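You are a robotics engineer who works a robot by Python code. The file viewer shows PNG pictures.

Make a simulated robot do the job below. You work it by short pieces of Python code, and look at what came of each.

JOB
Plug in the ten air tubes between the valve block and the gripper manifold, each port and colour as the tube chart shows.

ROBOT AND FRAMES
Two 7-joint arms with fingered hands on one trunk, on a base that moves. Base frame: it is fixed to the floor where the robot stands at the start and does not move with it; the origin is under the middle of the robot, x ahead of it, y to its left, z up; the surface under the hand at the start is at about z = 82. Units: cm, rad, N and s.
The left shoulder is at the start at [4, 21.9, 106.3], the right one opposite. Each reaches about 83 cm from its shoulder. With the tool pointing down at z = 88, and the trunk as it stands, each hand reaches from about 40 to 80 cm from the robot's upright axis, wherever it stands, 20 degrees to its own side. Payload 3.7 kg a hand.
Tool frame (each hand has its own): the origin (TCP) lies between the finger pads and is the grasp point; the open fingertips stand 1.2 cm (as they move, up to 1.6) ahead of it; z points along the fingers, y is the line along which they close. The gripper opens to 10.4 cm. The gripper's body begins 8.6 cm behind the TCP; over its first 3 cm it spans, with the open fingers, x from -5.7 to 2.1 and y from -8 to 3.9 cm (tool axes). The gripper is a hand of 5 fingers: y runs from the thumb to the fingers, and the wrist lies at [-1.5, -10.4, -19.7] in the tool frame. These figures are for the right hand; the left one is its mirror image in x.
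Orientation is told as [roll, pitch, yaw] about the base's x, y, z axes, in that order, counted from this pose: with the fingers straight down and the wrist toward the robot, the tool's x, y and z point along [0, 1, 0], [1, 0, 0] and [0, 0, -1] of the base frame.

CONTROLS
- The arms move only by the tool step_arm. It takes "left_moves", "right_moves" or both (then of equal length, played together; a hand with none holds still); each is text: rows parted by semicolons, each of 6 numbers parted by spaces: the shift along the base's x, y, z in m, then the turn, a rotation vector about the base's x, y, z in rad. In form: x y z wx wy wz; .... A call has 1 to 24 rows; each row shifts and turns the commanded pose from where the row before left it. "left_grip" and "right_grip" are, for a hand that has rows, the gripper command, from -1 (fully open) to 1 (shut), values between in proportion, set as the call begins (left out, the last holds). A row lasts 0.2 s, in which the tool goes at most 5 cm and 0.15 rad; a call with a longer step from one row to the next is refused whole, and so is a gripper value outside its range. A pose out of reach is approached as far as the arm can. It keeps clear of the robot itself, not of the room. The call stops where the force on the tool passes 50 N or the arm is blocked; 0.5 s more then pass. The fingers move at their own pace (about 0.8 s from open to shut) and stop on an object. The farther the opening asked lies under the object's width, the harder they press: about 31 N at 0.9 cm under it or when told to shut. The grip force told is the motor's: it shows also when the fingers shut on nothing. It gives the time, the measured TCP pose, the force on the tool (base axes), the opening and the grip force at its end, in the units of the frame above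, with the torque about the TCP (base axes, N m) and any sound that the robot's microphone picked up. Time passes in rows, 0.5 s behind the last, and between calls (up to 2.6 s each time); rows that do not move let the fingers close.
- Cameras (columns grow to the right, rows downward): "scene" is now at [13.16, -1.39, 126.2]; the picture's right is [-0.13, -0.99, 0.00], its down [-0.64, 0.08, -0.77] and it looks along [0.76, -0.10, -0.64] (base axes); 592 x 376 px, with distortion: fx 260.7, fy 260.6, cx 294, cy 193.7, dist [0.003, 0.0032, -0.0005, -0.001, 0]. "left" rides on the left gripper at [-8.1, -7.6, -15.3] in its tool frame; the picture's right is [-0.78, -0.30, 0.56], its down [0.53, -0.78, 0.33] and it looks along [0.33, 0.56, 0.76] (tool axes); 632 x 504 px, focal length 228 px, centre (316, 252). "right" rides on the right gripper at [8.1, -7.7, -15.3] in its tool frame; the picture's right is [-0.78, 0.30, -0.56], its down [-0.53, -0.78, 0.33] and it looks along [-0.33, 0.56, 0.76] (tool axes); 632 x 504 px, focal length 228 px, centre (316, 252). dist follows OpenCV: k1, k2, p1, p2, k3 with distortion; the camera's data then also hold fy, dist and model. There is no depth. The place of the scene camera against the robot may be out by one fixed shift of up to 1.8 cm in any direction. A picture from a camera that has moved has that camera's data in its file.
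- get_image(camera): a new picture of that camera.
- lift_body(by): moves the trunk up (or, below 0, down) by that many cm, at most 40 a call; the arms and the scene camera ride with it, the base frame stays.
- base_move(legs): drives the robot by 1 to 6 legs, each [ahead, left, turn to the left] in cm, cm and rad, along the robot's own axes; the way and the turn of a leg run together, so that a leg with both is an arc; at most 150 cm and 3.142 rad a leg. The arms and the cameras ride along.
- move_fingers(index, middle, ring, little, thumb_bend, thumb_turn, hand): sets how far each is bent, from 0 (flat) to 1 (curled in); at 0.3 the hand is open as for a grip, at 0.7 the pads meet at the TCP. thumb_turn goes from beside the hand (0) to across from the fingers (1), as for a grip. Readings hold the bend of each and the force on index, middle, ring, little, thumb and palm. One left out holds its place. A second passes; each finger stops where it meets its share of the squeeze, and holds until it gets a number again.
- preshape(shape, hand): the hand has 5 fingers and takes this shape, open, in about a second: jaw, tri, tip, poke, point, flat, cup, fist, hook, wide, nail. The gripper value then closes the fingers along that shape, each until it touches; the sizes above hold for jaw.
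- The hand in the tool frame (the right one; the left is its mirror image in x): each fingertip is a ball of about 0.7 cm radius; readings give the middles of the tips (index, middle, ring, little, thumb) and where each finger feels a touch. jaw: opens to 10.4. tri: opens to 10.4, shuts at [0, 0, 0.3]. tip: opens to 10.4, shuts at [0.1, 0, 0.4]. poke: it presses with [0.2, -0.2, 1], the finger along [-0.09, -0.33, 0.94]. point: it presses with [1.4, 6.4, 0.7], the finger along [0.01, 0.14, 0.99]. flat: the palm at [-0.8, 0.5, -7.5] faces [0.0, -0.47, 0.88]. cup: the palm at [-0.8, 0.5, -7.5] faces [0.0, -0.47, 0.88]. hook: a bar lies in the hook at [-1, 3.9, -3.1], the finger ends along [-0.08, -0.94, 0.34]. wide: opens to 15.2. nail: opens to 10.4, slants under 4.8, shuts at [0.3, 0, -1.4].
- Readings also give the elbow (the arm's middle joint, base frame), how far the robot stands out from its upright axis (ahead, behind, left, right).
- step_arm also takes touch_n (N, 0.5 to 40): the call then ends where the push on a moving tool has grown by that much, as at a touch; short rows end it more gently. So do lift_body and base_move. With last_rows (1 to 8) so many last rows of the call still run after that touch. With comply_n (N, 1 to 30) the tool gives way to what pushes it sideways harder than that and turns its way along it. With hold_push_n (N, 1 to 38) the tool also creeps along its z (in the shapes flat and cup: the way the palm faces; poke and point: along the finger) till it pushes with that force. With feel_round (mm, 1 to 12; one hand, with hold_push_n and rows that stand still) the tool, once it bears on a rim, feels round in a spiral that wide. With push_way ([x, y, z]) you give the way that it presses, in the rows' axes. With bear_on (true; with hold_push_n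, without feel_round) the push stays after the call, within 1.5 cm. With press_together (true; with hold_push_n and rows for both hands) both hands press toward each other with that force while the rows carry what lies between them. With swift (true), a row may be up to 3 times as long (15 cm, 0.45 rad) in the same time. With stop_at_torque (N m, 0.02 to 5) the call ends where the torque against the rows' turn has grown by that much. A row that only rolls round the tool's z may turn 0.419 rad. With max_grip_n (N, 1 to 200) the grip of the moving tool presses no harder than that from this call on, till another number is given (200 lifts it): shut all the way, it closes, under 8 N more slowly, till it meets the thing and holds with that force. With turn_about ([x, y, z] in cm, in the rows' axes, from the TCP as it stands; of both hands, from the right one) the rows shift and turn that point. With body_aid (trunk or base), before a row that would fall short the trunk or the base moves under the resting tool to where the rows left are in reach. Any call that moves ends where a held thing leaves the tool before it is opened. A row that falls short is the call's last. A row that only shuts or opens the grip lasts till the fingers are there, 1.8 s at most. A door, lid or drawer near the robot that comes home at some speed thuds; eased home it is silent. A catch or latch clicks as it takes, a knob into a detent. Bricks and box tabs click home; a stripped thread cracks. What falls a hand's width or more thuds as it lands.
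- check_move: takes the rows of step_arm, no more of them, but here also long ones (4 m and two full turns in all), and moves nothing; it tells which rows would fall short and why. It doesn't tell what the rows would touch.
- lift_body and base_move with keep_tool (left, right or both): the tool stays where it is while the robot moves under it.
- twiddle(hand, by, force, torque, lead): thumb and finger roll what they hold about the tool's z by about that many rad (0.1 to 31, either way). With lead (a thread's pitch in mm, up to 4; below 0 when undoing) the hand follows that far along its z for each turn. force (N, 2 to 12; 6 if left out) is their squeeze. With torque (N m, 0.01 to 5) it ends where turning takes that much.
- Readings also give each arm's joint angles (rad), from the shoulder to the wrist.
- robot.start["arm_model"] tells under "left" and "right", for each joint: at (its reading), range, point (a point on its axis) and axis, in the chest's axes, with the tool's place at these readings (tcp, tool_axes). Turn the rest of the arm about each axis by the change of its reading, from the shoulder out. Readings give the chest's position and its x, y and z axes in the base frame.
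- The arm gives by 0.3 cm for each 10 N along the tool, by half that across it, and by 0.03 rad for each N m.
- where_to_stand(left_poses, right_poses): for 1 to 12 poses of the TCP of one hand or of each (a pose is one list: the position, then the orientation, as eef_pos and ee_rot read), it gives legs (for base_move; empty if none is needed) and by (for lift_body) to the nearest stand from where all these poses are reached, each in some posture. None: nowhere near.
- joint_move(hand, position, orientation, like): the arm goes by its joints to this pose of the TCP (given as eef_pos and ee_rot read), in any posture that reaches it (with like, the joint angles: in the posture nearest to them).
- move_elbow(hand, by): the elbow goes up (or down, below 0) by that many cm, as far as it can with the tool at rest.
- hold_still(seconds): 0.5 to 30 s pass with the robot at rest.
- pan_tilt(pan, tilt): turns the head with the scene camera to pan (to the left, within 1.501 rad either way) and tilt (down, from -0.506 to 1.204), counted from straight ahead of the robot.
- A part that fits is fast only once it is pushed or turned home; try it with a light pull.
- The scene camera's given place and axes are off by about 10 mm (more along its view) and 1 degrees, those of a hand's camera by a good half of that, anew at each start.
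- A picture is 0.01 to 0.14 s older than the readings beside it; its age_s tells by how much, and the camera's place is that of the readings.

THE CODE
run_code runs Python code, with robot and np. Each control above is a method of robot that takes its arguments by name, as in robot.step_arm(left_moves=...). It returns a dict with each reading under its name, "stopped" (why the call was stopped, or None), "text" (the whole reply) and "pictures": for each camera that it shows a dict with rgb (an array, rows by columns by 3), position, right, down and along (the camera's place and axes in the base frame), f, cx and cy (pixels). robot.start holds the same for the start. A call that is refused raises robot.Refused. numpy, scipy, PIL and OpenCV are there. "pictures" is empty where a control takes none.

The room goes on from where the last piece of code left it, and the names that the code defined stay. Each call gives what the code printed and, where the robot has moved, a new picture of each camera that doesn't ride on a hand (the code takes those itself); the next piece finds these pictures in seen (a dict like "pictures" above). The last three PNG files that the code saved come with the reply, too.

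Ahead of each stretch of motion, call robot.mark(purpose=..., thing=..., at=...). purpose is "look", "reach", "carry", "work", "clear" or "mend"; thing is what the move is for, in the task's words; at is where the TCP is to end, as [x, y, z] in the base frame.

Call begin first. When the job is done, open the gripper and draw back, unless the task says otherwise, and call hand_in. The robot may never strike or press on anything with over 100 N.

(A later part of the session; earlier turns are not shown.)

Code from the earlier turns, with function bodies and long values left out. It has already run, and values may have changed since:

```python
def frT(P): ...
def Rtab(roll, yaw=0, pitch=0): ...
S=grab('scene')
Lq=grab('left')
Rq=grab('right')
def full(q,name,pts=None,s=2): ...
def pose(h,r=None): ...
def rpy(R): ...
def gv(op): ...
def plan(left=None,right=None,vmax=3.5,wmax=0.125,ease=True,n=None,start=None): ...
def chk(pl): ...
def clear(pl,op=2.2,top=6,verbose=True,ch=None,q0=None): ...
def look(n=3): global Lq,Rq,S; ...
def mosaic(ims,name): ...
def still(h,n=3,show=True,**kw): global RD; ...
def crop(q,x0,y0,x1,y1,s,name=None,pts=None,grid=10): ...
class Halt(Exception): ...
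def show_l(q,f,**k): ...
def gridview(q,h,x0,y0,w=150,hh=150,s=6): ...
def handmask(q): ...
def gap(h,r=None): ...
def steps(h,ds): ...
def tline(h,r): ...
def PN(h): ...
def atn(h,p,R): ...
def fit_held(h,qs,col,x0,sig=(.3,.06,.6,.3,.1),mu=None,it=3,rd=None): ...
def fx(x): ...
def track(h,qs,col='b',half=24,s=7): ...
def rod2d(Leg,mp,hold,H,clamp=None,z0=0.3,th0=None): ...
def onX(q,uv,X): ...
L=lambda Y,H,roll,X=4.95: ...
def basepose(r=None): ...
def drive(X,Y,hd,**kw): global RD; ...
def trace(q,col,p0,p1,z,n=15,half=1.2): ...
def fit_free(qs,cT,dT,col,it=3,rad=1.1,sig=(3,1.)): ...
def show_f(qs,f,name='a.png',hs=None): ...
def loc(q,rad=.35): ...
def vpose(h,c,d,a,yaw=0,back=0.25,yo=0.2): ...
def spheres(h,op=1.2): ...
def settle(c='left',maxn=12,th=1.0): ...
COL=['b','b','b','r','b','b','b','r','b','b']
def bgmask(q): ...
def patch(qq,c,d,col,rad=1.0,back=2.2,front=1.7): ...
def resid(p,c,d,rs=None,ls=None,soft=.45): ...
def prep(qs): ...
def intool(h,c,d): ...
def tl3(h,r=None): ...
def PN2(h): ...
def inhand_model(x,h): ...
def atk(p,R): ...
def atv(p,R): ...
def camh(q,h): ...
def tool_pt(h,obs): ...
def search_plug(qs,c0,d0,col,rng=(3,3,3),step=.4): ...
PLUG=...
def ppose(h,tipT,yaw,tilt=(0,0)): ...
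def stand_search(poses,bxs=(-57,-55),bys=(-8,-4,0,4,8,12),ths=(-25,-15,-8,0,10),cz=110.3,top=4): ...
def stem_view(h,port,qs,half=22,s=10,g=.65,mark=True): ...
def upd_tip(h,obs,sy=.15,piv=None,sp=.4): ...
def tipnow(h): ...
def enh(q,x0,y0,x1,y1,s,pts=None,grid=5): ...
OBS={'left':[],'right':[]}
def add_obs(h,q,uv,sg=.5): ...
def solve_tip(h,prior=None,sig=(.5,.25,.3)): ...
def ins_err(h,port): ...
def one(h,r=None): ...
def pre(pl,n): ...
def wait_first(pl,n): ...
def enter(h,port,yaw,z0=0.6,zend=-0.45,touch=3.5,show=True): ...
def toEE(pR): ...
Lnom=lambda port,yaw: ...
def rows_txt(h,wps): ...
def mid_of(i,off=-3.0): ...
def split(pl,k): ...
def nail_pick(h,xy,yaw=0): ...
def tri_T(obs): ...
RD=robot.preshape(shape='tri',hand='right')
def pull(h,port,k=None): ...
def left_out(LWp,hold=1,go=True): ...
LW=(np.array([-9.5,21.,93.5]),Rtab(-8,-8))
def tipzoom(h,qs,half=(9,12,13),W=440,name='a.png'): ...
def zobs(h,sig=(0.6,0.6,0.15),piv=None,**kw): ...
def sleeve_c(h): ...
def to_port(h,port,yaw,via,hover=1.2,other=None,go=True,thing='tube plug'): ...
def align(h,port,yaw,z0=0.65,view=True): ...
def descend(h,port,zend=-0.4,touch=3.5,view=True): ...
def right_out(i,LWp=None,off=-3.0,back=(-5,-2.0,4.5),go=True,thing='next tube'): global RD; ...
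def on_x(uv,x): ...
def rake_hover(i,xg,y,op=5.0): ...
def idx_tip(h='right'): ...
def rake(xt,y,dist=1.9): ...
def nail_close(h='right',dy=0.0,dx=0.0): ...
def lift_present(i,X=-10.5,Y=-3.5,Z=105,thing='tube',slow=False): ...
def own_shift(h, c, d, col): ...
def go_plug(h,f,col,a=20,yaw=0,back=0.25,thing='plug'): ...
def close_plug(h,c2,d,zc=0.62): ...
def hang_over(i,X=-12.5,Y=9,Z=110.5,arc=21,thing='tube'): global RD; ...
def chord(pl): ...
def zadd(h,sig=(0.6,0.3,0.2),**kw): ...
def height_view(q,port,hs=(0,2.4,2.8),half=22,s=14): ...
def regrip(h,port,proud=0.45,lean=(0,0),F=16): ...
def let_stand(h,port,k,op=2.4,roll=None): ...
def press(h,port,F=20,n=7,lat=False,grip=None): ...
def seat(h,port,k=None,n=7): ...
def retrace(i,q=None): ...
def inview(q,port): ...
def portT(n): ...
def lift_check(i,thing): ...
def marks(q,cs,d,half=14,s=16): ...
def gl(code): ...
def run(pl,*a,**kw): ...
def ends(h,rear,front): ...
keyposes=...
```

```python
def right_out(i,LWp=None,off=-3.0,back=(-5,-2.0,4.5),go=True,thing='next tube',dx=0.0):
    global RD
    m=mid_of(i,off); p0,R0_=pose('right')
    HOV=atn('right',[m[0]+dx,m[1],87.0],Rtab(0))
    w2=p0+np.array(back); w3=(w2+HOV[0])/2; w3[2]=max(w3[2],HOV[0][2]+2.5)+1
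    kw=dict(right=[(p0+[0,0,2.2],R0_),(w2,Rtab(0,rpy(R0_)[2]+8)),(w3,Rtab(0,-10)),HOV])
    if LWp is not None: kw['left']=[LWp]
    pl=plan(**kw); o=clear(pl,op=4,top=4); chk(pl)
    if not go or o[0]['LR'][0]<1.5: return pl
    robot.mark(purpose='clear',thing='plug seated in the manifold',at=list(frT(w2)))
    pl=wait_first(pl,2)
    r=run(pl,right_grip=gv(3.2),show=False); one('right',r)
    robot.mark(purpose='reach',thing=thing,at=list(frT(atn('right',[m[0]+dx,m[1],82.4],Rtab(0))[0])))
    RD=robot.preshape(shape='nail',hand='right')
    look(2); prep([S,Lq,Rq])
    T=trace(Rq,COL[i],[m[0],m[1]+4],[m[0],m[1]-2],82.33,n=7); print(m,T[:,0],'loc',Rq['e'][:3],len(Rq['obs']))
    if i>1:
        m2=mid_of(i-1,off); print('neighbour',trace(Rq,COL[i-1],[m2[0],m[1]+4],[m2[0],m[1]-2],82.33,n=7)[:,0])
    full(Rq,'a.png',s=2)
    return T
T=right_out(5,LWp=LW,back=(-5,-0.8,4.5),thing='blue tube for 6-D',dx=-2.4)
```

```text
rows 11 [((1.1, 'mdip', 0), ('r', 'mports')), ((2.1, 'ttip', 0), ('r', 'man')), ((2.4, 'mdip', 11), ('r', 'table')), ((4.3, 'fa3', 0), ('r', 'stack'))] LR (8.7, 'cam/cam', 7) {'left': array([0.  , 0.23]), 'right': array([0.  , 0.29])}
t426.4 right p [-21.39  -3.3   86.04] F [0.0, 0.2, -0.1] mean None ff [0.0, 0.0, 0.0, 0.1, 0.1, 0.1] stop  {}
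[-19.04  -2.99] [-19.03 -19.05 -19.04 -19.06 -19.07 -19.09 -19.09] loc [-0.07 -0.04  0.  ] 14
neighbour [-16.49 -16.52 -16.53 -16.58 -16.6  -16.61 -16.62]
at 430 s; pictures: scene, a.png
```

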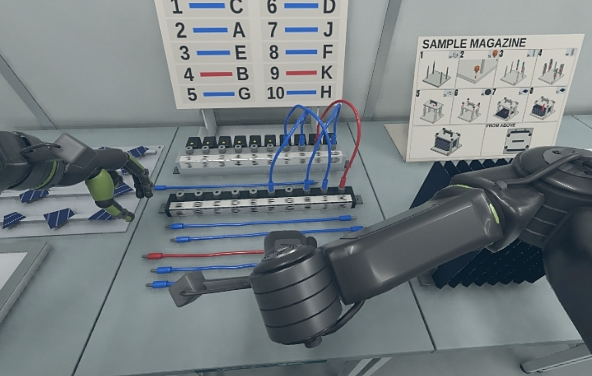

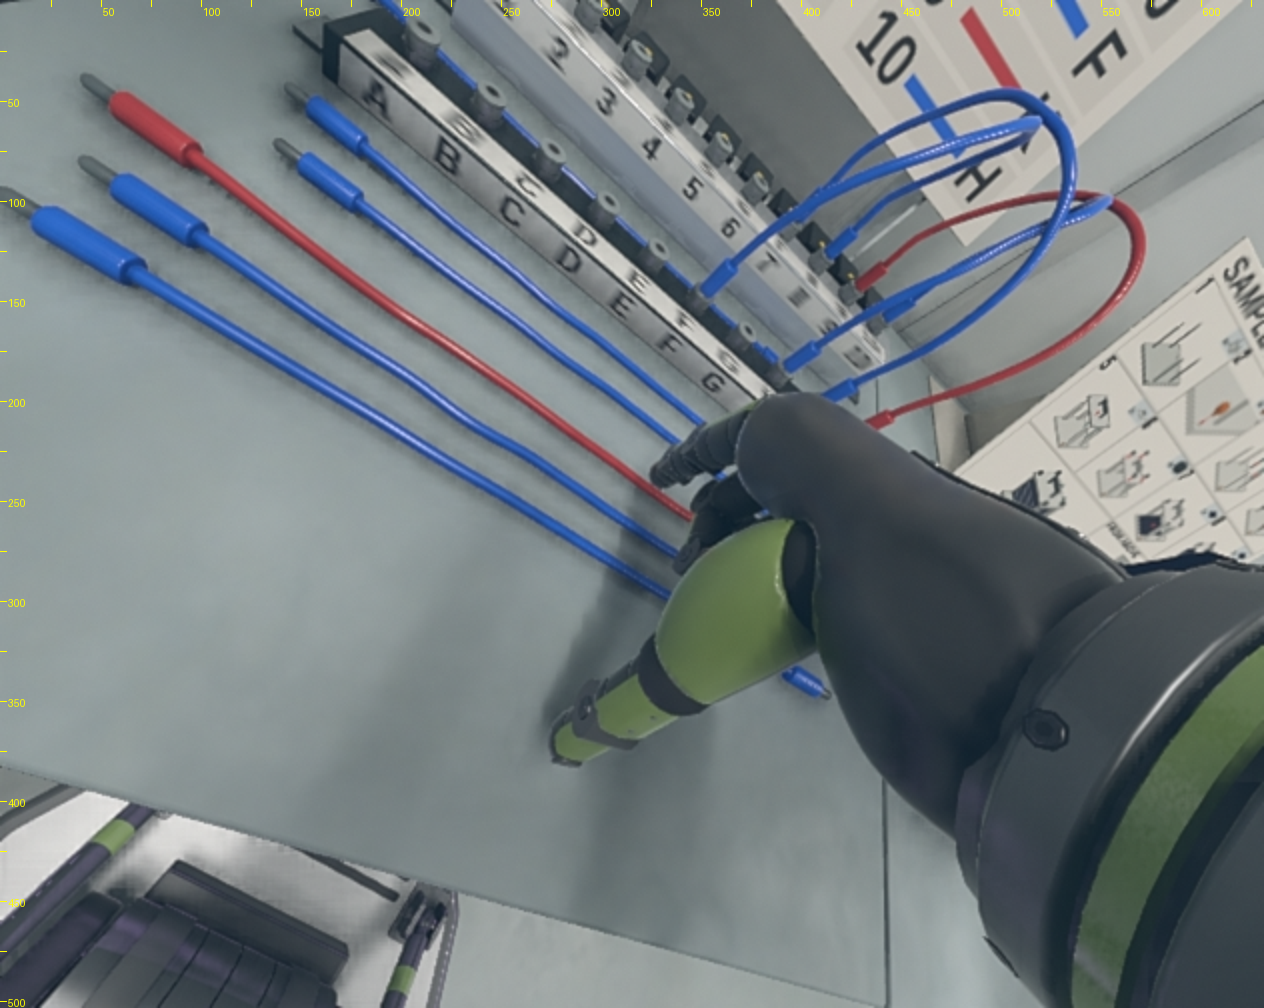

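```python
def rake_pick(xt,y,h='right',behind=0.9):
    R=Rtab(0)
    tgt=np.array([xt+behind,y,83.8]); a=(tgt-R@np.array([0.05 if h=='right' else -0.05,3.23,-1.17]),R)
    p,_=pose(h)
    r=run(plan(**{h:[((p+a[0])/2*[1,1,0]+[0,0,p[2]-0.9],R),a]},n=5),show=False,**{h+'_grip':gv(5.0)})
    e=tgt-idx_tip(h); print('op',r[h+'_opening'],r[h+'_fingertips'][0],'err',e)
    if abs(r[h+'_opening']-5)>0.4: e=a[0]-pose(h)[0]
    r=run(steps(h,[[e[0],e[1],e[2]-0.25],[0,0,-0.33],[0,0,-0.27]]),touch_n=2,show=False); one(h,r); print('idx',idx_tip(h),r[h+'_opening'])
    return nail_close(h)
r=rake_pick(-19.07,-3.0)
if lift_check(5,'blue tube for 6-D'):
    f=lift_present(5,X=-11.0,thing='blue tube for 6-D')
```

```text
op 5.35 [0.07, 3.13, -1.03] err [-0.04 -0.03  0.12]
t434.2 right p [-21.39  -3.16  81.89] F [0.2, -0.3, -0.2] mean None ff [0.0, 0.1, 0.1, 0.1, 0.1, 0.0] stop  {}
idx [-18.26  -3.07  83.18] 5.01
t436.0 right p [-21.43  -3.16  81.71] F [0.0, 0.0, 0.7] mean None ff [0.0, 0.1, 0.0, 0.0, 0.0, 0.1] stop  {}
1.63 [-19.87  -2.91  83.11]
t437.0 right p [-21.51  -3.08  81.81] F [-0.8, 0.7, 1.1] mean None ff [0.0, 0.1, 0.0, 0.0, 0.1, 0.1] stop stopped in row 2 (right hand): the force on the tool changed {}
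t439.3 right p [-21.43  -3.11  81.65] F [-0.9, -0.2, 0.9] mean [0.43, -0.27, 0.26] ff [0.0, 0.0, 0.0, 0.0, 0.0, 0.0] stop  {}
t439.3 gf 6.3 ff [0.0, 0.0, 0.0, 0.0, 0.0, 0.0] tips [[0.55, 0.15, -1.49], [-0.83, -0.32, -5.61], [0.31, -1.01, -1.61]] touch []
tube beside the nails: 0.00 0.00
at 441 s; pictures: scene, c.png
```

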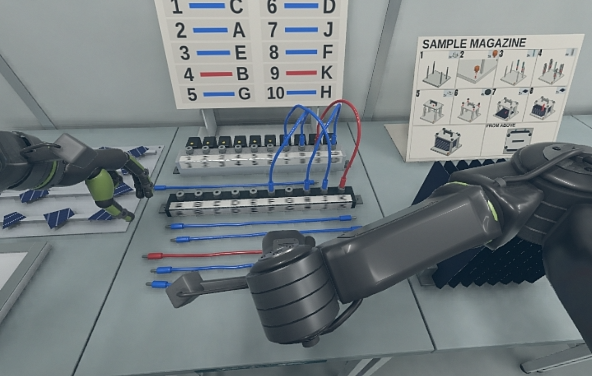

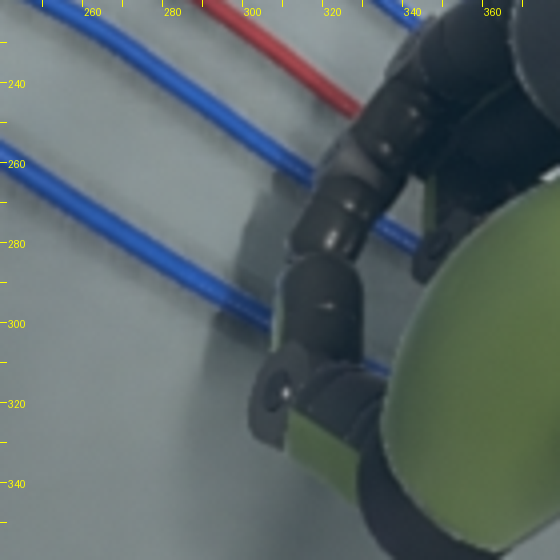

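```python
look(2); prep([S,Lq,Rq])
print(trace(Rq,'b',[-19.8,5],[-19.8,-2],82.33,n=8,half=1.6)[:,0]); print(trace(Rq,'b',[-16.5,5],[-16.5,-1],82.33,n=7,half=1.0)[:,0])
print(pose('right')[0])
```

```text
[-20.53 -20.59 -20.62 -20.67 -20.72 -20.75 -20.78 -20.8 ]
[-16.69 -16.62 -16.51 -16.46 -16.47 -16.5  -16.52]
[-21.45  -3.04  86.3 ]
at 441 s; pictures: none, as the robot has not moved
```

```python
robot.mark(purpose='mend',thing='blue tube for 6-D, missed by the nails',at=list(frT(atn('right',[-20.85,-3,82.7],Rtab(0))[0])))
r=nail_pick('right',[-20.85,-3.0])
if lift_check(5,'blue tube for 6-D'):
    f=lift_present(5,X=-11.0,thing='blue tube for 6-D')
```

```text
err [0.02 0.11 0.22] op 1.55
t443.2 right p [-20.81  -3.22  81.29] F [0.4, -0.7, 0.6] mean None ff [0.6, 0.0, 0.1, 0.0, 0.1, 0.1] stop stopped in row 5 (right hand): the force on the tool changed {}
t445.1 right p [-20.82  -3.22  81.26] F [0.1, -1.7, 2.4] mean [0.14, -0.44, 1.61] ff [2.6, 0.0, 0.1, 0.0, 0.0, 0.0] stop  {}
t445.1 gf 7.2 ff [2.6, 0.0, 0.1, 0.0, 0.0, 0.0] tips [[0.44, 0.37, -1.37], [-0.78, -0.39, -5.32], [0.23, -1.26, -1.49]] touch [[0.85, 0.66, -0.73]]
tube beside the nails: 0.80 0.66
rows 10 [((4.2, 'tip2', 0), ('r', 'table')), ((8.0, 'fa3', 0), ('r', 'stack')), ((10.3, 'cam/cam', 5), 'LR')] LR (10.3, 'cam/cam', 5) {'left': array([0.  , 0.24]), 'right': array([0. , 0.3])}
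t448.9 right p [-11.26  -3.76 103.64] F [0.5, -0.2, -1.3] mean [-0.13, -0.03, -0.2] ff [0.1, 0.1, 0.0, 0.0, 0.1, 0.0] stop  {}
(array([-14.66,   8.24,  89.14]), np.float64(4.423063134622371))
(array([-14.8 ,   8.04,  88.04]), array([-0.12,  0.37, -0.92]), 0.033407477431733286)
at 449 s; pictures: scene, c.png, a.png
```

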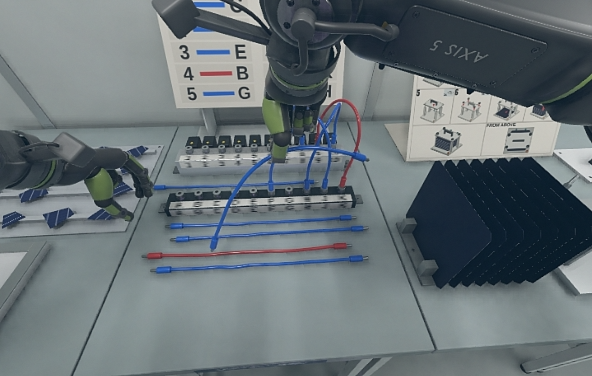

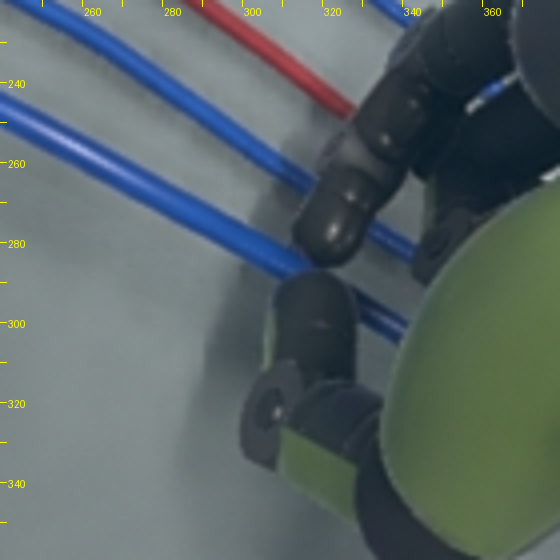

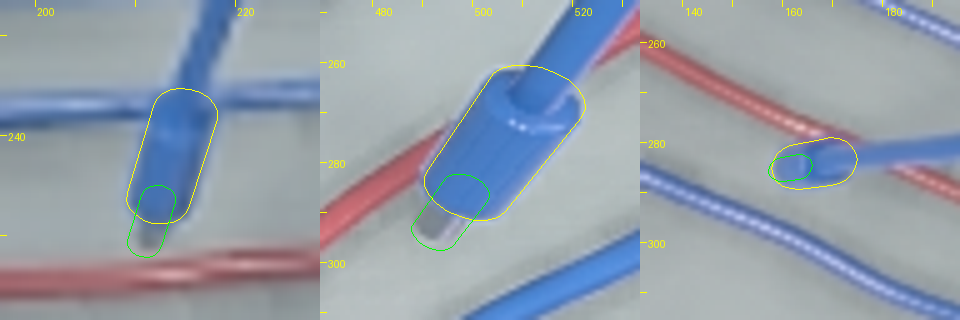

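```python
def go_plug(h,f,col,a=20,yaw=0,back=0.25,thing='plug',yo=0.65):
    c,d=f[0],f[1]; sg=1 if h=='left' else -1
    gp=vpose(h,c,d,a,yaw=yaw,back=back,yo=yo)
    gp=(gp[0]-sg*0.08*gp[1][:,0],gp[1])
    pre_=(gp[0]+sg*gp[1][:,0]*3.0,gp[1])
    pl=plan(**{h:[pre_,gp]},vmax=2.5); print(gp[0],rpy(gp[1])); o=clear(pl,op=3.8,top=3); chk(pl)
    if o[0]['LR'][0]<1.0: raise Exception('too tight')
    robot.mark(purpose='reach',thing=thing,at=list(frT(gp[0])))
    r=run(pl,hold=1,show=False,**{h+'_grip':gv(3.8)}); one(h,r)
    settle(h); look(3); prep([S,Lq,Rq])
    c2=own_shift(h,c,d,col); print(intool(h,c2,d))
    own,oth=(Lq,Rq) if h=='left' else (Rq,Lq)
    mosaic([marks(S,[c,c2],d,14,16),marks(own,[c,c2],d,20,11),marks(oth,[c,c2],d,16,14)],'a.png')
    return c2,d
def close_plug(h,c2,d,zc=0.9):
    sg=1 if h=='left' else -1
    p,R=pose(h); ct=R.T@(c2-p); dt=R.T@d
    ax=ct+dt*(0.35-ct[2])/dt[2]
    sh=np.array([ax[0]-sg*0.07,ax[1]-0.7,0])+dt*(ct[2]-zc)
    print('shift',sh)
    if np.linalg.norm(sh/[0.22,0.35,0.2])>1: run(steps(h,[R@sh]),show=False)
    r=still(h,4,show=False,max_grip_n=12,**{h+'_grip':gv(0.1)}); print(tl3(h))
    PLUG[h]={'tip':np.array([sg*0.5,-0.1,3.3]),'d':np.array([sg*0.15,-0.1,1.]),'piv':np.array([0,0.3,0.4])}
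    PLUG[h]['piv']=sleeve_c(h); OBS[h]=[]; print('sleeve at',PLUG[h]['piv'])
    look(3); prep([S,Lq,Rq]); tipzoom(h,[S,Rq,Lq] if h=='left' else [S,Lq,Rq],half=(9,14,22))
c2,d2=go_plug('left',f,'b',a=19,yaw=-3,back=0.5,thing='left plug of the blue tube for 6-D')
```

```text
[-15.34   7.76  88.93] [ 2.54  7.57 -0.02]
rows 8 [((3.0, 'cam/tip2', 8), 'LR'), ((5.4, 'mdip', 8), ('l', 'table')), ((8.2, 'mdip', 2), ('l', 'man'))] LR (3.0, 'cam/tip2', 8) {'left': array([0.  , 0.05]), 'right': array([0.  , 0.53])}
t451.5 left p [-15.41   7.85  88.96] F [0.5, 0.3, 0.0] mean None ff [0.0, 0.0, 0.1, 0.0, 0.1, 0.0] stop  {}
own cam shift px 0.2 -5.8 score 1.16 tool [-0.15  0.47  0.05]
centre [0.   1.2  0.89] dir [0.32 0.   0.95]; axis at z=.35: [-0.18  1.2 ], -0.57 from centre; a=18.9
at 457 s; pictures: scene, a.png
```

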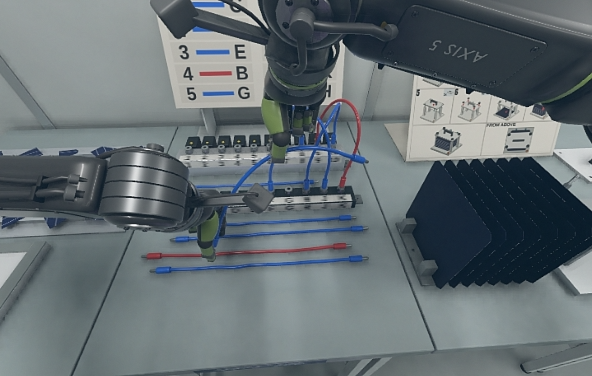

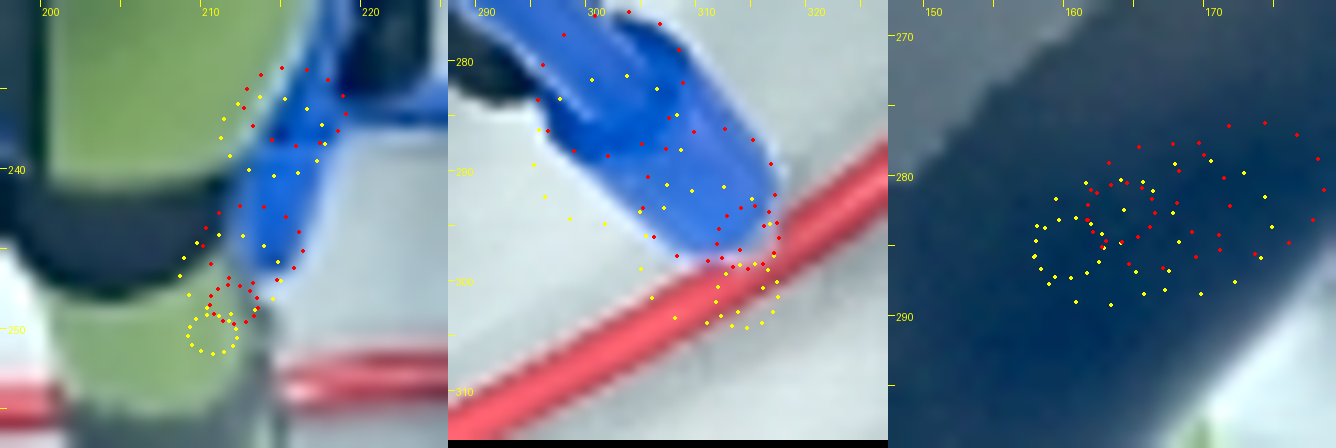

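```python
close_plug('left',c2,d2,zc=0.9)
```

```text
shift [-0.26  0.5  -0.01]
t460.3 gf 8.3 ff [6.8, 3.0, 0.1, 0.0, 5.7, 0.1] tips [[-0.96, 1.01, 0.38], [0.88, 0.01, 0.19], [0.02, -0.82, 0.24]] touch [[-0.63, 0.89, 0.25], [0.43, 0.08, 0.21], [-0.11, -0.19, 0.42]]
sleeve at [-0.14  0.4   0.29]
scene x0,y0 206 244 s 24 offX 0 pred [215.  253.4] -> picture [229. 238.]
right x0,y0 150 278 s 15 offX 432 pred [164.2 291.9] -> picture [653. 216.]
left x0,y0 303 287 s 10 offX 852 pred [324.8 309.1] -> picture [1075.  226.]
at 460 s; pictures: scene, a.png
```

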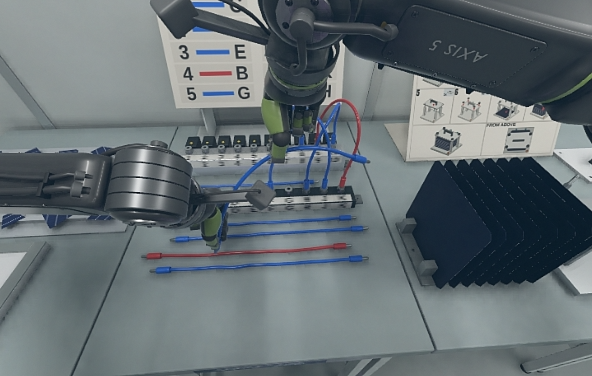

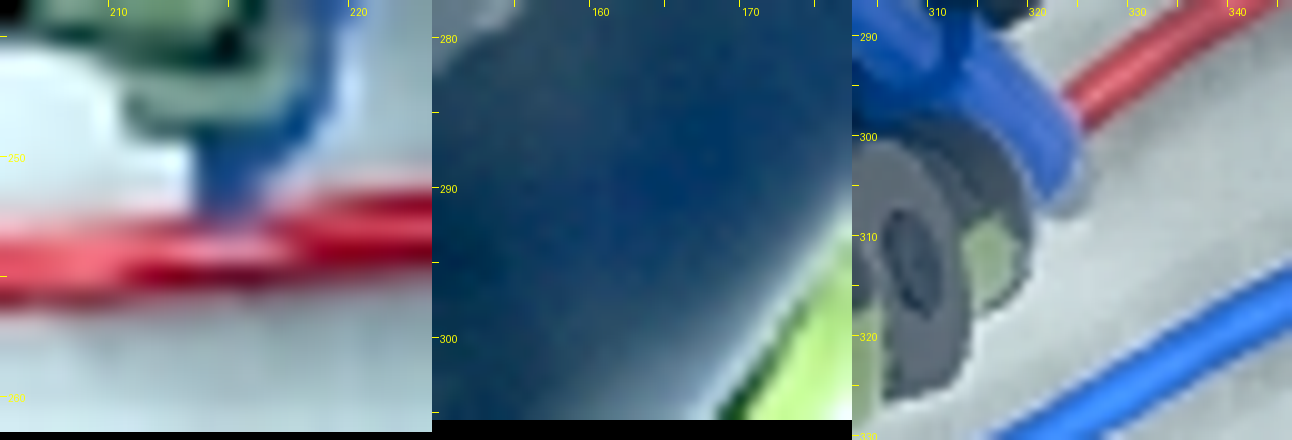

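```python
RD=robot.move_fingers(middle=0.675,hand='left')
print(tl3('left'), RD['left_bend'], RD['stopped']); print(sleeve_c('left'))
look(2); prep([S,Lq,Rq]); tipzoom('left',[S,Lq],half=(9,14,22))
```

```text
t461.7 gf 8.0 ff [7.4, 1.6, 0.1, 0.1, 6.8, 0.1] tips [[-0.81, 1.06, 0.4], [0.88, 0.92, 0.53], [0.07, -0.77, 0.23]] touch [[-0.62, 0.71, 0.34], [0.41, 0.54, 0.61], [0.03, -0.33, 0.33]] [0.67, 0.67, 1.0, 1.0, 0.68, 1.0] None
[-0.14  0.29  0.43]
scene x0,y0 206 244 s 24 offX 0 pred [215.  253.4] -> picture [228. 238.]
left x0,y0 303 287 s 10 offX 432 pred [324.8 309.2] -> picture [655. 227.]
at 462 s; pictures: scene, a.png
```

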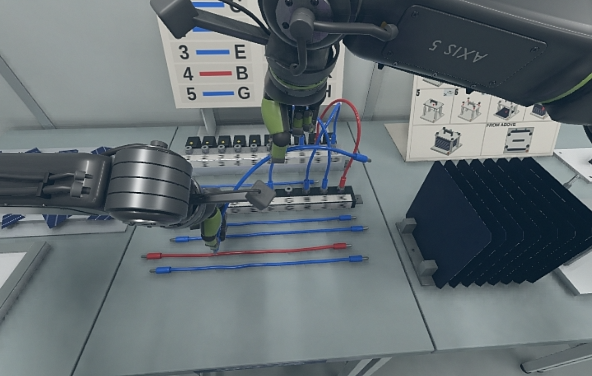

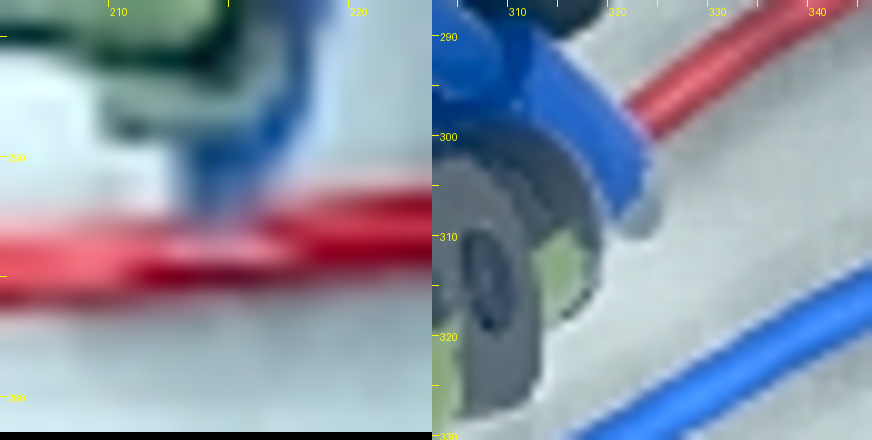

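```python
f=hang_over(5,X=-13.0,arc=21,thing='blue tube for 6-D')
```

```text
rows 10 [((3.9, 'cam/tip2', 0), 'LR'), ((6.7, 'idip', 0), ('l', 'table'))] LR (3.9, 'cam/tip2', 0) {'left': array([0.  , 0.08]), 'right': array([0.  , 0.37])}
t465.4 gf 8.6 ff [6.2, 4.6, 0.1, 0.1, 7.9, 0.1] tips [[-0.81, 1.11, 0.47], [0.75, 0.79, 0.61], [-0.06, -0.97, 0.21]] touch [[-0.49, 0.69, 0.31], [0.39, 0.49, 0.7], [-0.01, -0.4, 0.31]]
rows 8 [((5.0, 'elbow', 0), ('r', 'stack')), ((8.8, 'cam/cam', 0), 'LR')] LR (8.8, 'cam/cam', 0) {'left': array([0.  , 0.33]), 'right': array([0.  , 0.34])}
t469.6 gf 9.2 ff [6.0, 4.3, 0.1, 0.0, 7.9, 0.1] tips [[-0.81, 1.11, 0.47], [0.75, 0.79, 0.61], [-0.06, -0.97, 0.21]] touch [[-0.49, 0.7, 0.36], [0.43, 0.52, 0.65], [0.01, -0.43, 0.28]]
(array([-9.4, -7.2, 89.1]), np.float64(6.150912818332222))
(array([-9.15, -7.12, 89.27]), array([-0.06, -0.17, -0.98]), 0.08419215765001732)
scene x0,y0 156 135 s 15 offX 0 pred [170.3 149. ] -> picture [222. 217.]
left x0,y0 305 291 s 12 offX 420 pred [322.8 308.9] -> picture [639. 221.]
at 470 s; pictures: scene, a.png, b.png
```

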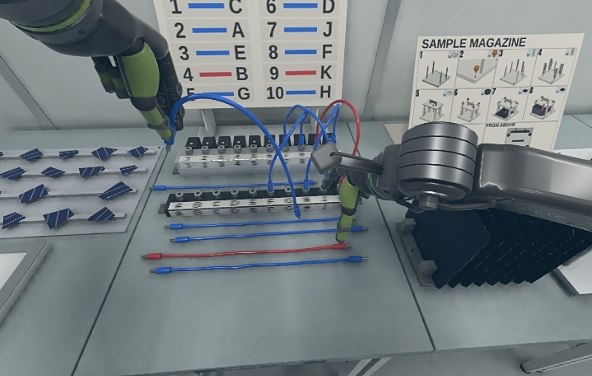

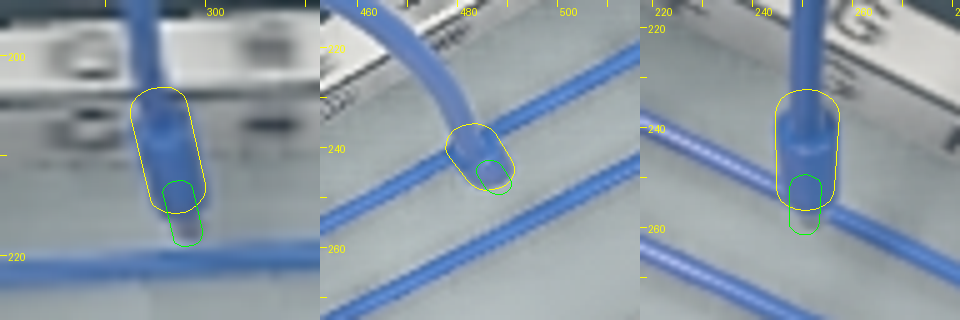

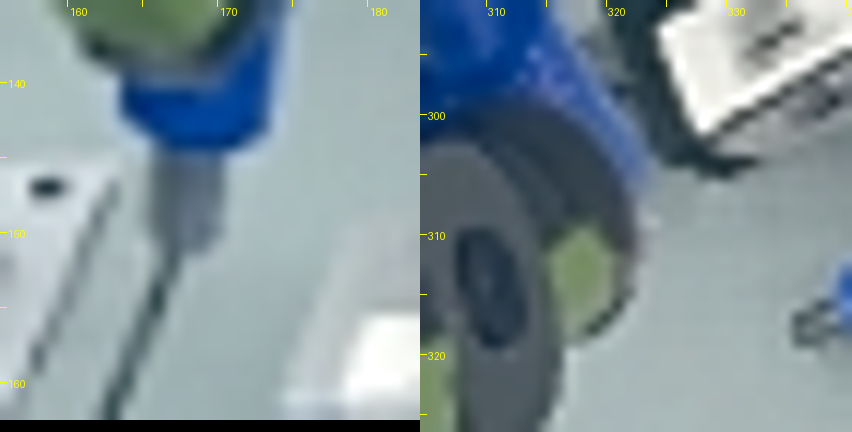

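```python
zobs('left',sig=(0.6,0.4,0.3),scene=(187,220,0.4),left=(615,228,1.0))
f=(f[0]+0.15*f[1],f[1],0); c,d=f[0],f[1]
c2,d2=go_plug('right',f,'b',a=19,yaw=3,back=0.15,thing='right plug of the blue tube for 6-D')
```

```text
left tip [0.86 0.08 3.44] sd [0.08 0.12 0.11] d [ 0.3  -0.04  0.95] res [ 0.4 -0.1 -0.4  0.6  0.6  0.4  0.5] | world [-12.88   9.95 107.09]
[-9.77 -7.13 89.67] [9.58 3.62 2.4 ]
rows 5 [((4.8, 'mdip', 3), ('r', 'man')), ((5.0, 'fa2', 2), ('r', 'stack')), ((5.6, 'mdip', 3), ('r', 'table'))] LR (8.4, 'ttip/cam', 5) {'left': array([0.  , 0.33]), 'right': array([0.  , 0.37])}
t471.5 right p [-9.71 -6.99 89.69] F [-0.4, 0.2, -0.4] mean None ff [0.0, 0.1, 0.0, 0.0, 0.1, 0.0] stop  {}
own cam shift px 0.6 -0.6 score 0.88 tool [-0.03  0.07 -0.01]
centre [-0.3   0.65  0.48] dir [-0.32  0.    0.95]; axis at z=.35: [-0.25  0.65], -0.13 from centre; a=18.8
at 471 s; pictures: scene, a.png
```

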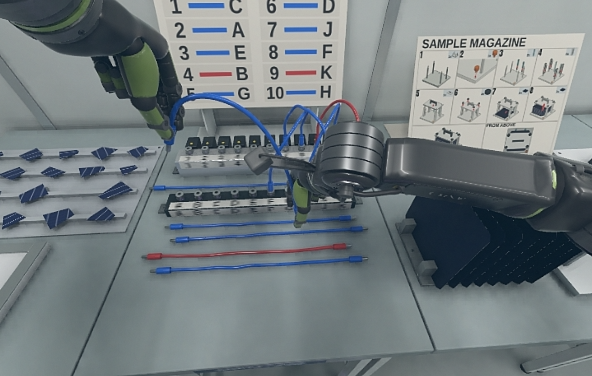

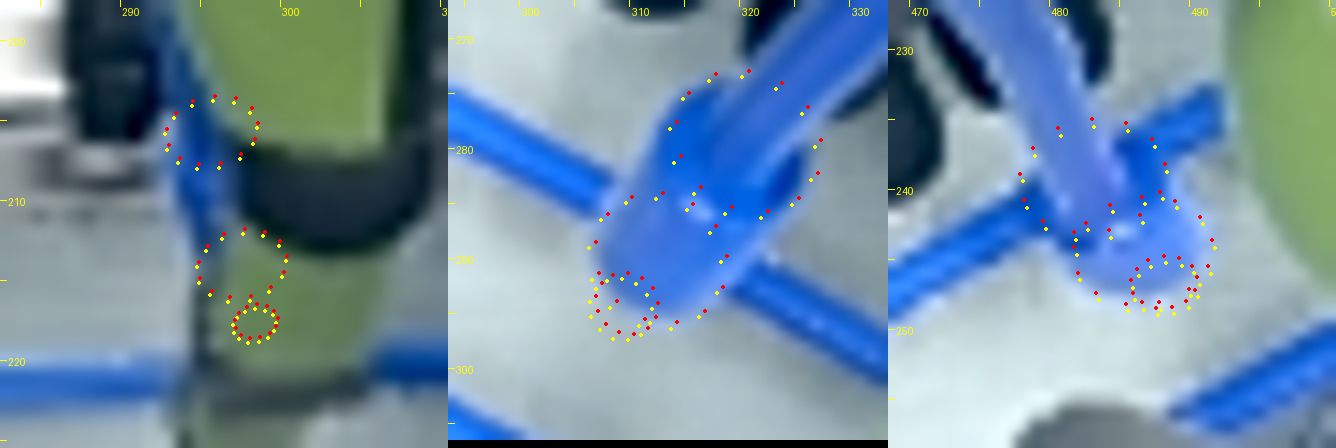

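```python
close_plug('right',c2,d2,zc=0.5); print(tl3('left'))
```

```text
shift [-0.17 -0.05 -0.02]
t474.1 gf 8.1 ff [6.9, 1.1, 0.1, 0.0, 6.7, 0.0] tips [[0.98, 0.87, 0.37], [-1.08, -0.01, 0.13], [-0.11, -0.9, 0.23]] touch [[0.74, 0.5, 0.28], [-0.4, 0.02, 0.31], [0.05, -0.45, 0.32]]
sleeve at [0.21 0.13 0.3 ]
scene x0,y0 287 214 s 24 offX 0 pred [295.8 222.6] -> picture [224. 219.]
left x0,y0 474 241 s 15 offX 432 pred [488.  254.7] -> picture [650. 213.]
right x0,y0 277 278 s 10 offX 852 pred [298.8 300.1] -> picture [1075.  226.]
t474.1 gf 9.7 ff [6.2, 4.8, 0.0, 0.1, 7.7, 0.0] tips [[-0.81, 1.11, 0.47], [0.75, 0.79, 0.61], [-0.06, -0.97, 0.21]] touch [[-0.45, 0.71, 0.31], [0.45, 0.46, 0.68], [-0.05, -0.48, 0.31]]
at 474 s; pictures: scene, a.png
```

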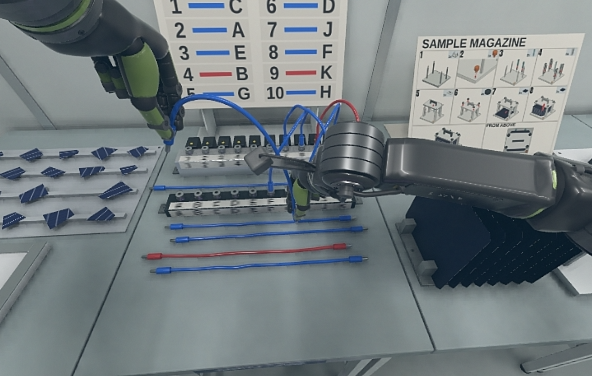

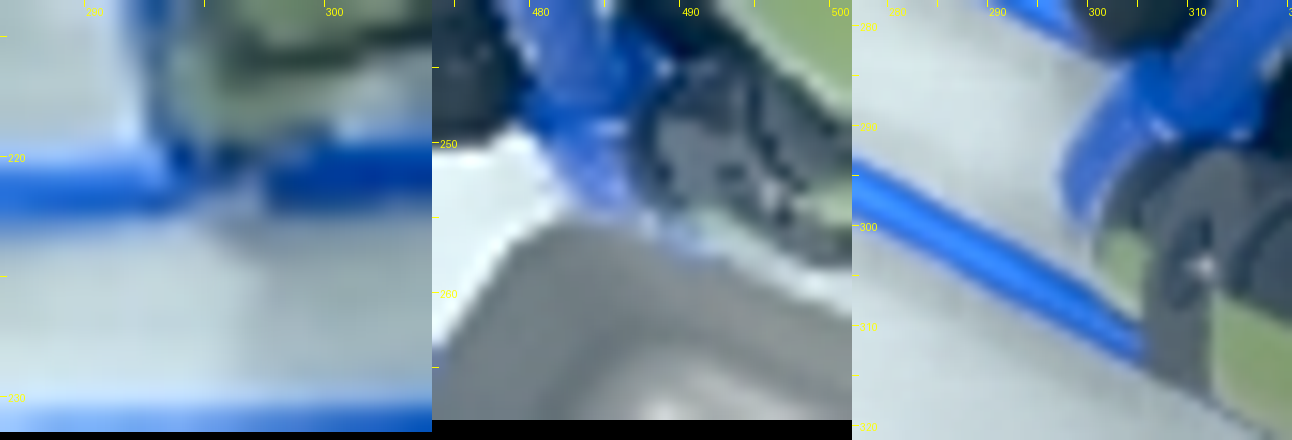

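```python
RD=robot.move_fingers(middle=0.69,hand='right')
print(tl3('right'), RD['right_bend'], RD['stopped']); print(sleeve_c('right'))
look(2); prep([S,Lq,Rq]); tipzoom('right',[S,Rq],half=(9,14,22))
```

```text
t475.0 gf 6.0 ff [6.3, 0.1, 0.0, 0.0, 6.0, 0.0] tips [[0.93, 0.84, 0.58], [-0.81, 0.98, 0.71], [-0.11, -0.9, 0.23]] touch [[0.69, 0.58, 0.42], [0.05, -0.29, 0.31]] [0.67, 0.65, 1.0, 1.0, 0.69, 1.0] None
[0.21 0.13 0.3 ]
scene x0,y0 287 214 s 24 offX 0 pred [295.9 222.6] -> picture [225. 219.]
right x0,y0 277 278 s 10 offX 432 pred [298.8 300.1] -> picture [655. 226.]
at 475 s; pictures: scene, a.png
```

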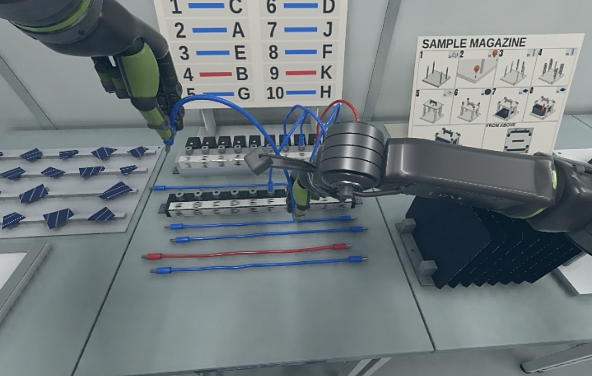

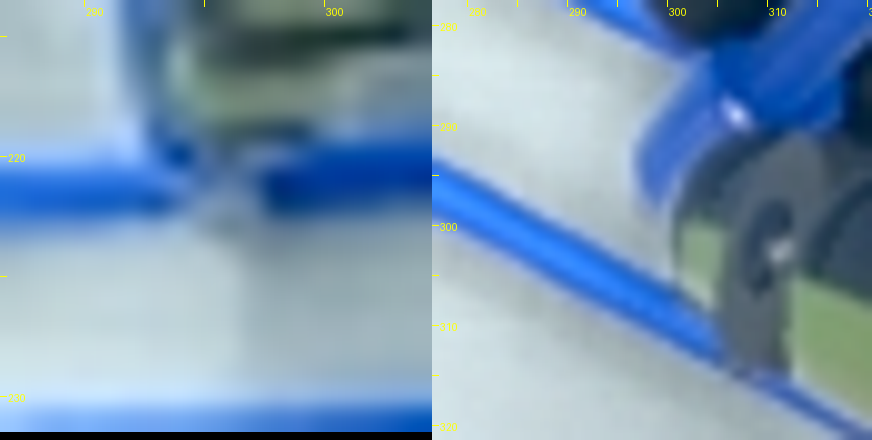

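```python
RD=robot.move_fingers(middle=0.715,hand='right')
print(tl3('right'), RD['right_bend'], RD['stopped']); print(sleeve_c('right'))
```

```text
t475.9 gf 6.6 ff [6.2, 0.0, 0.0, 0.0, 6.0, 0.0] tips [[0.93, 0.84, 0.58], [-0.95, 0.7, 0.47], [-0.11, -0.9, 0.23]] touch [[0.67, 0.53, 0.4], [0.05, -0.3, 0.28]] [0.67, 0.69, 1.0, 1.0, 0.69, 1.0] None
[0.21 0.13 0.3 ]
at 476 s; pictures: scene
```

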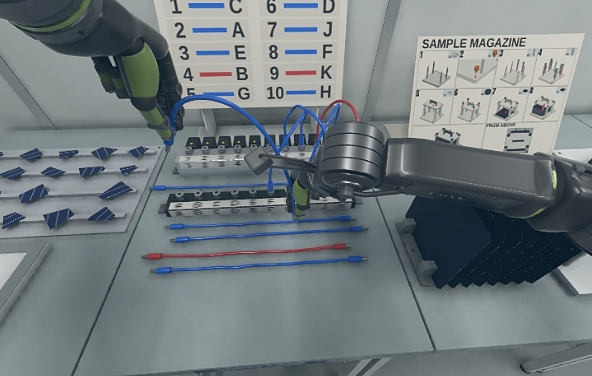

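```python
RD=robot.move_fingers(thumb_bend=0.73,hand='right')
print(tl3('right'), RD['right_bend'], RD['stopped']); print(sleeve_c('right'))
look(2); prep([S,Lq,Rq]); tipzoom('right',[S,Rq],half=(9,14,22))
```

```text
t477.2 gf 4.0 ff [3.9, 0.1, 0.1, 0.0, 3.5, 0.0] tips [[1.12, 0.96, 0.47], [-1.1, 0.34, 0.21], [0.04, -0.54, 0.17]] touch [[0.69, 0.73, 0.46], [0.19, -0.02, 0.2]] [0.65, 0.71, 1.0, 1.0, 0.71, 1.0] None
[0.21 0.13 0.3 ]
scene x0,y0 287 214 s 24 offX 0 pred [295.9 222.6] -> picture [225. 219.]
right x0,y0 277 278 s 10 offX 432 pred [298.9 299.9] -> picture [656. 224.]
at 480 s; pictures: scene, a.png
```

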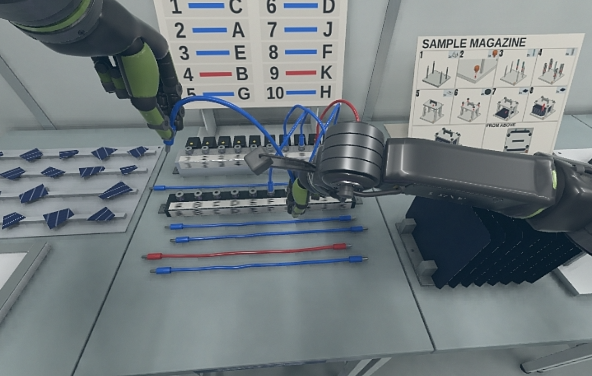

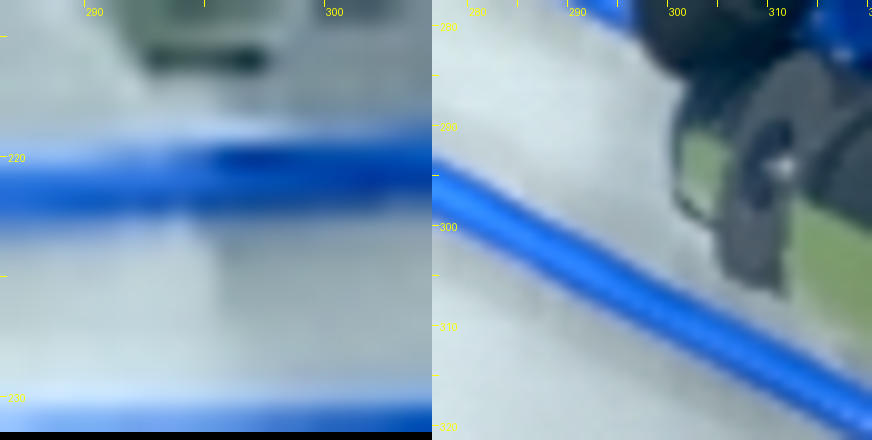

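```python
robot.mark(purpose='mend',thing='grip on the right plug of the blue tube for 6-D',at=list(frT(pose('right')[0])))
r=still('right',2,show=False,right_grip=gv(2.8))
settle('right'); look(2); prep([S,Lq,Rq]); c3=own_shift('right',c2,d2,'b'); print(intool('right',c3,d2))
mosaic([marks(S,[c2,c3],d2,14,16),marks(Rq,[c2,c3],d2,20,11),marks(Lq,[c2,c3],d2,16,14)],'a.png')
```

```text
own cam shift px -9.0 9.0 score 0.28 tool [ 0.45 -1.1   0.16]
centre [ 0.16 -0.44  0.63] dir [-0.32  0.    0.95]; axis at z=.35: [ 0.25 -0.44], -0.29 from centre; a=18.8
at 482 s; pictures: scene, a.png
```

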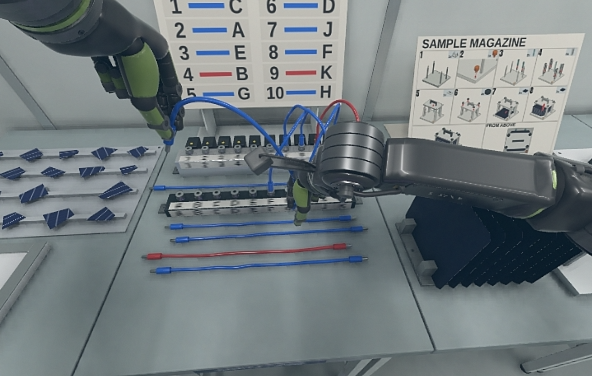

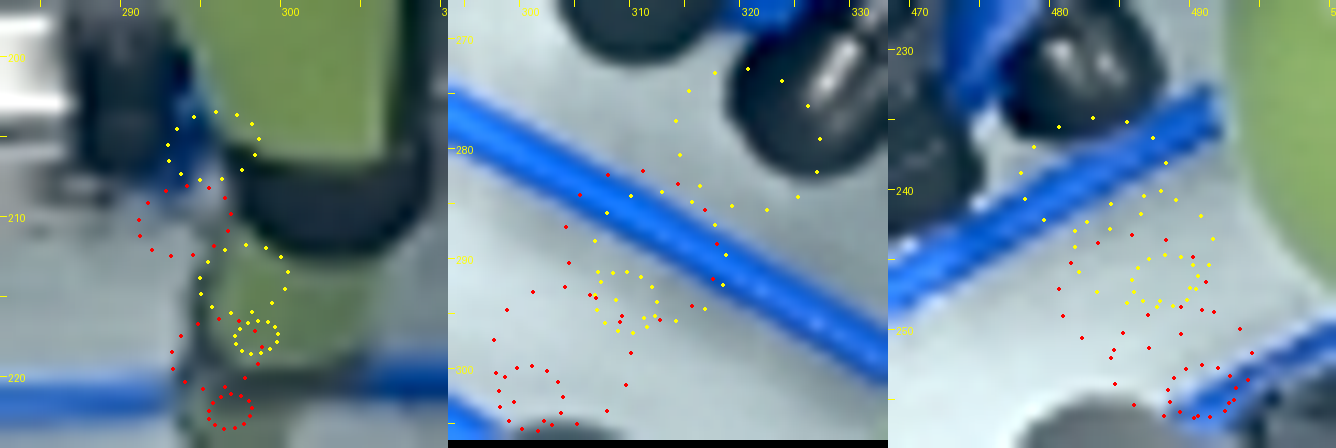

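```python
mosaic([crop(Rq,280,200,380,320,5),crop(Lq,430,170,530,290,5)],'a.png'); print(tl3('right'))
```

```text
t481.5 gf 0.0 ff [18.9, 19.2, 0.0, 0.1, 0.0, 0.0] tips [[0.87, 1.99, 0.49], [-0.85, 2.06, 0.4], [-0.03, -2.12, 0.36]] touch [[0.58, 2.39, 0.05], [-0.5, 2.53, 0.17]]
at 482 s; pictures: a.png
```

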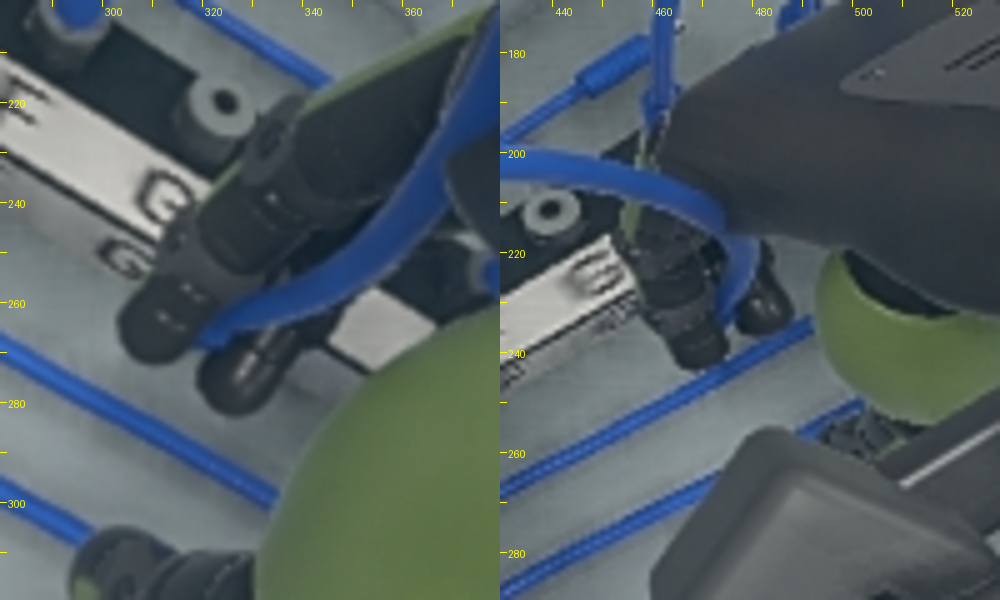

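```python
RD=robot.move_fingers(middle=0.3,hand='right')
print(tl3('right'), RD['right_bend'], RD['stopped']); print(tl3('left'))
settle('right'); look(2); prep([S,Lq,Rq])
mosaic([crop(Rq,280,200,380,320,5),crop(Lq,430,170,530,290,5)],'a.png')
```

```text
t482.9 gf 0.1 ff [0.0, 0.0, 0.0, 0.0, 0.1, 0.0] tips [[0.71, 1.91, 0.26], [-0.66, 4.51, 0.78], [-0.03, -2.12, 0.36]] touch [] [0.62, 0.4, 0.95, 0.96, 0.59, 1.0] None
t482.9 gf 9.4 ff [6.0, 4.6, 0.0, 0.1, 7.5, 0.0] tips [[-0.81, 1.11, 0.47], [0.75, 0.79, 0.61], [-0.06, -0.97, 0.21]] touch [[-0.53, 0.66, 0.29], [0.46, 0.48, 0.67], [0.04, -0.35, 0.3]]
at 483 s; pictures: scene, a.png
```

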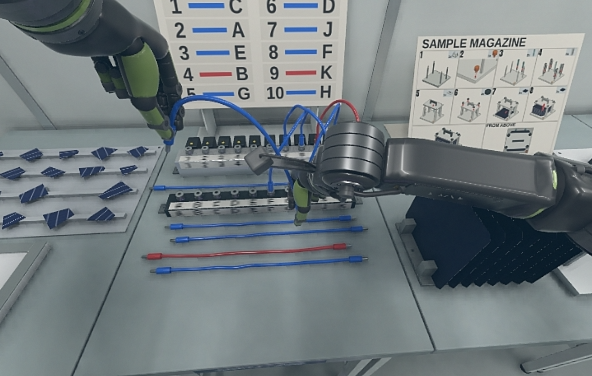

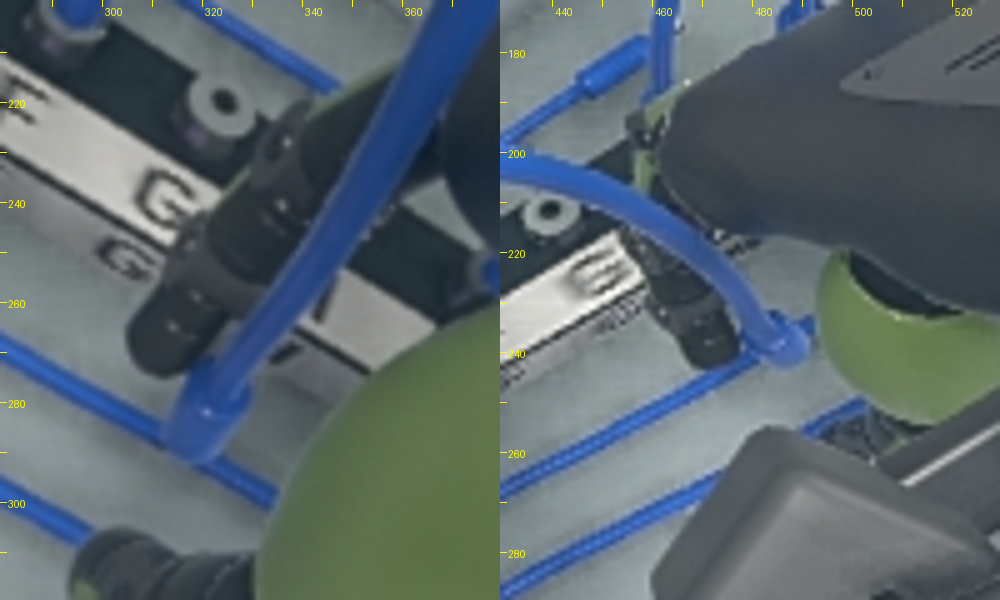

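```python
c3=own_shift('right',c2,d2,'b'); print(intool('right',c3,d2))
mosaic([marks(S,[c2,c3],d2,14,16),marks(Rq,[c2,c3],d2,20,11),marks(Lq,[c2,c3],d2,16,14)],'a.png')
```

```text
own cam shift px 3.8 -2.6 score 0.88 tool [-0.22  0.36 -0.08]
centre [-0.48  1.01  0.4 ] dir [-0.32  0.    0.95]; axis at z=.35: [-0.47  1.01], -0.05 from centre; a=18.8
at 483 s; pictures: a.png
```

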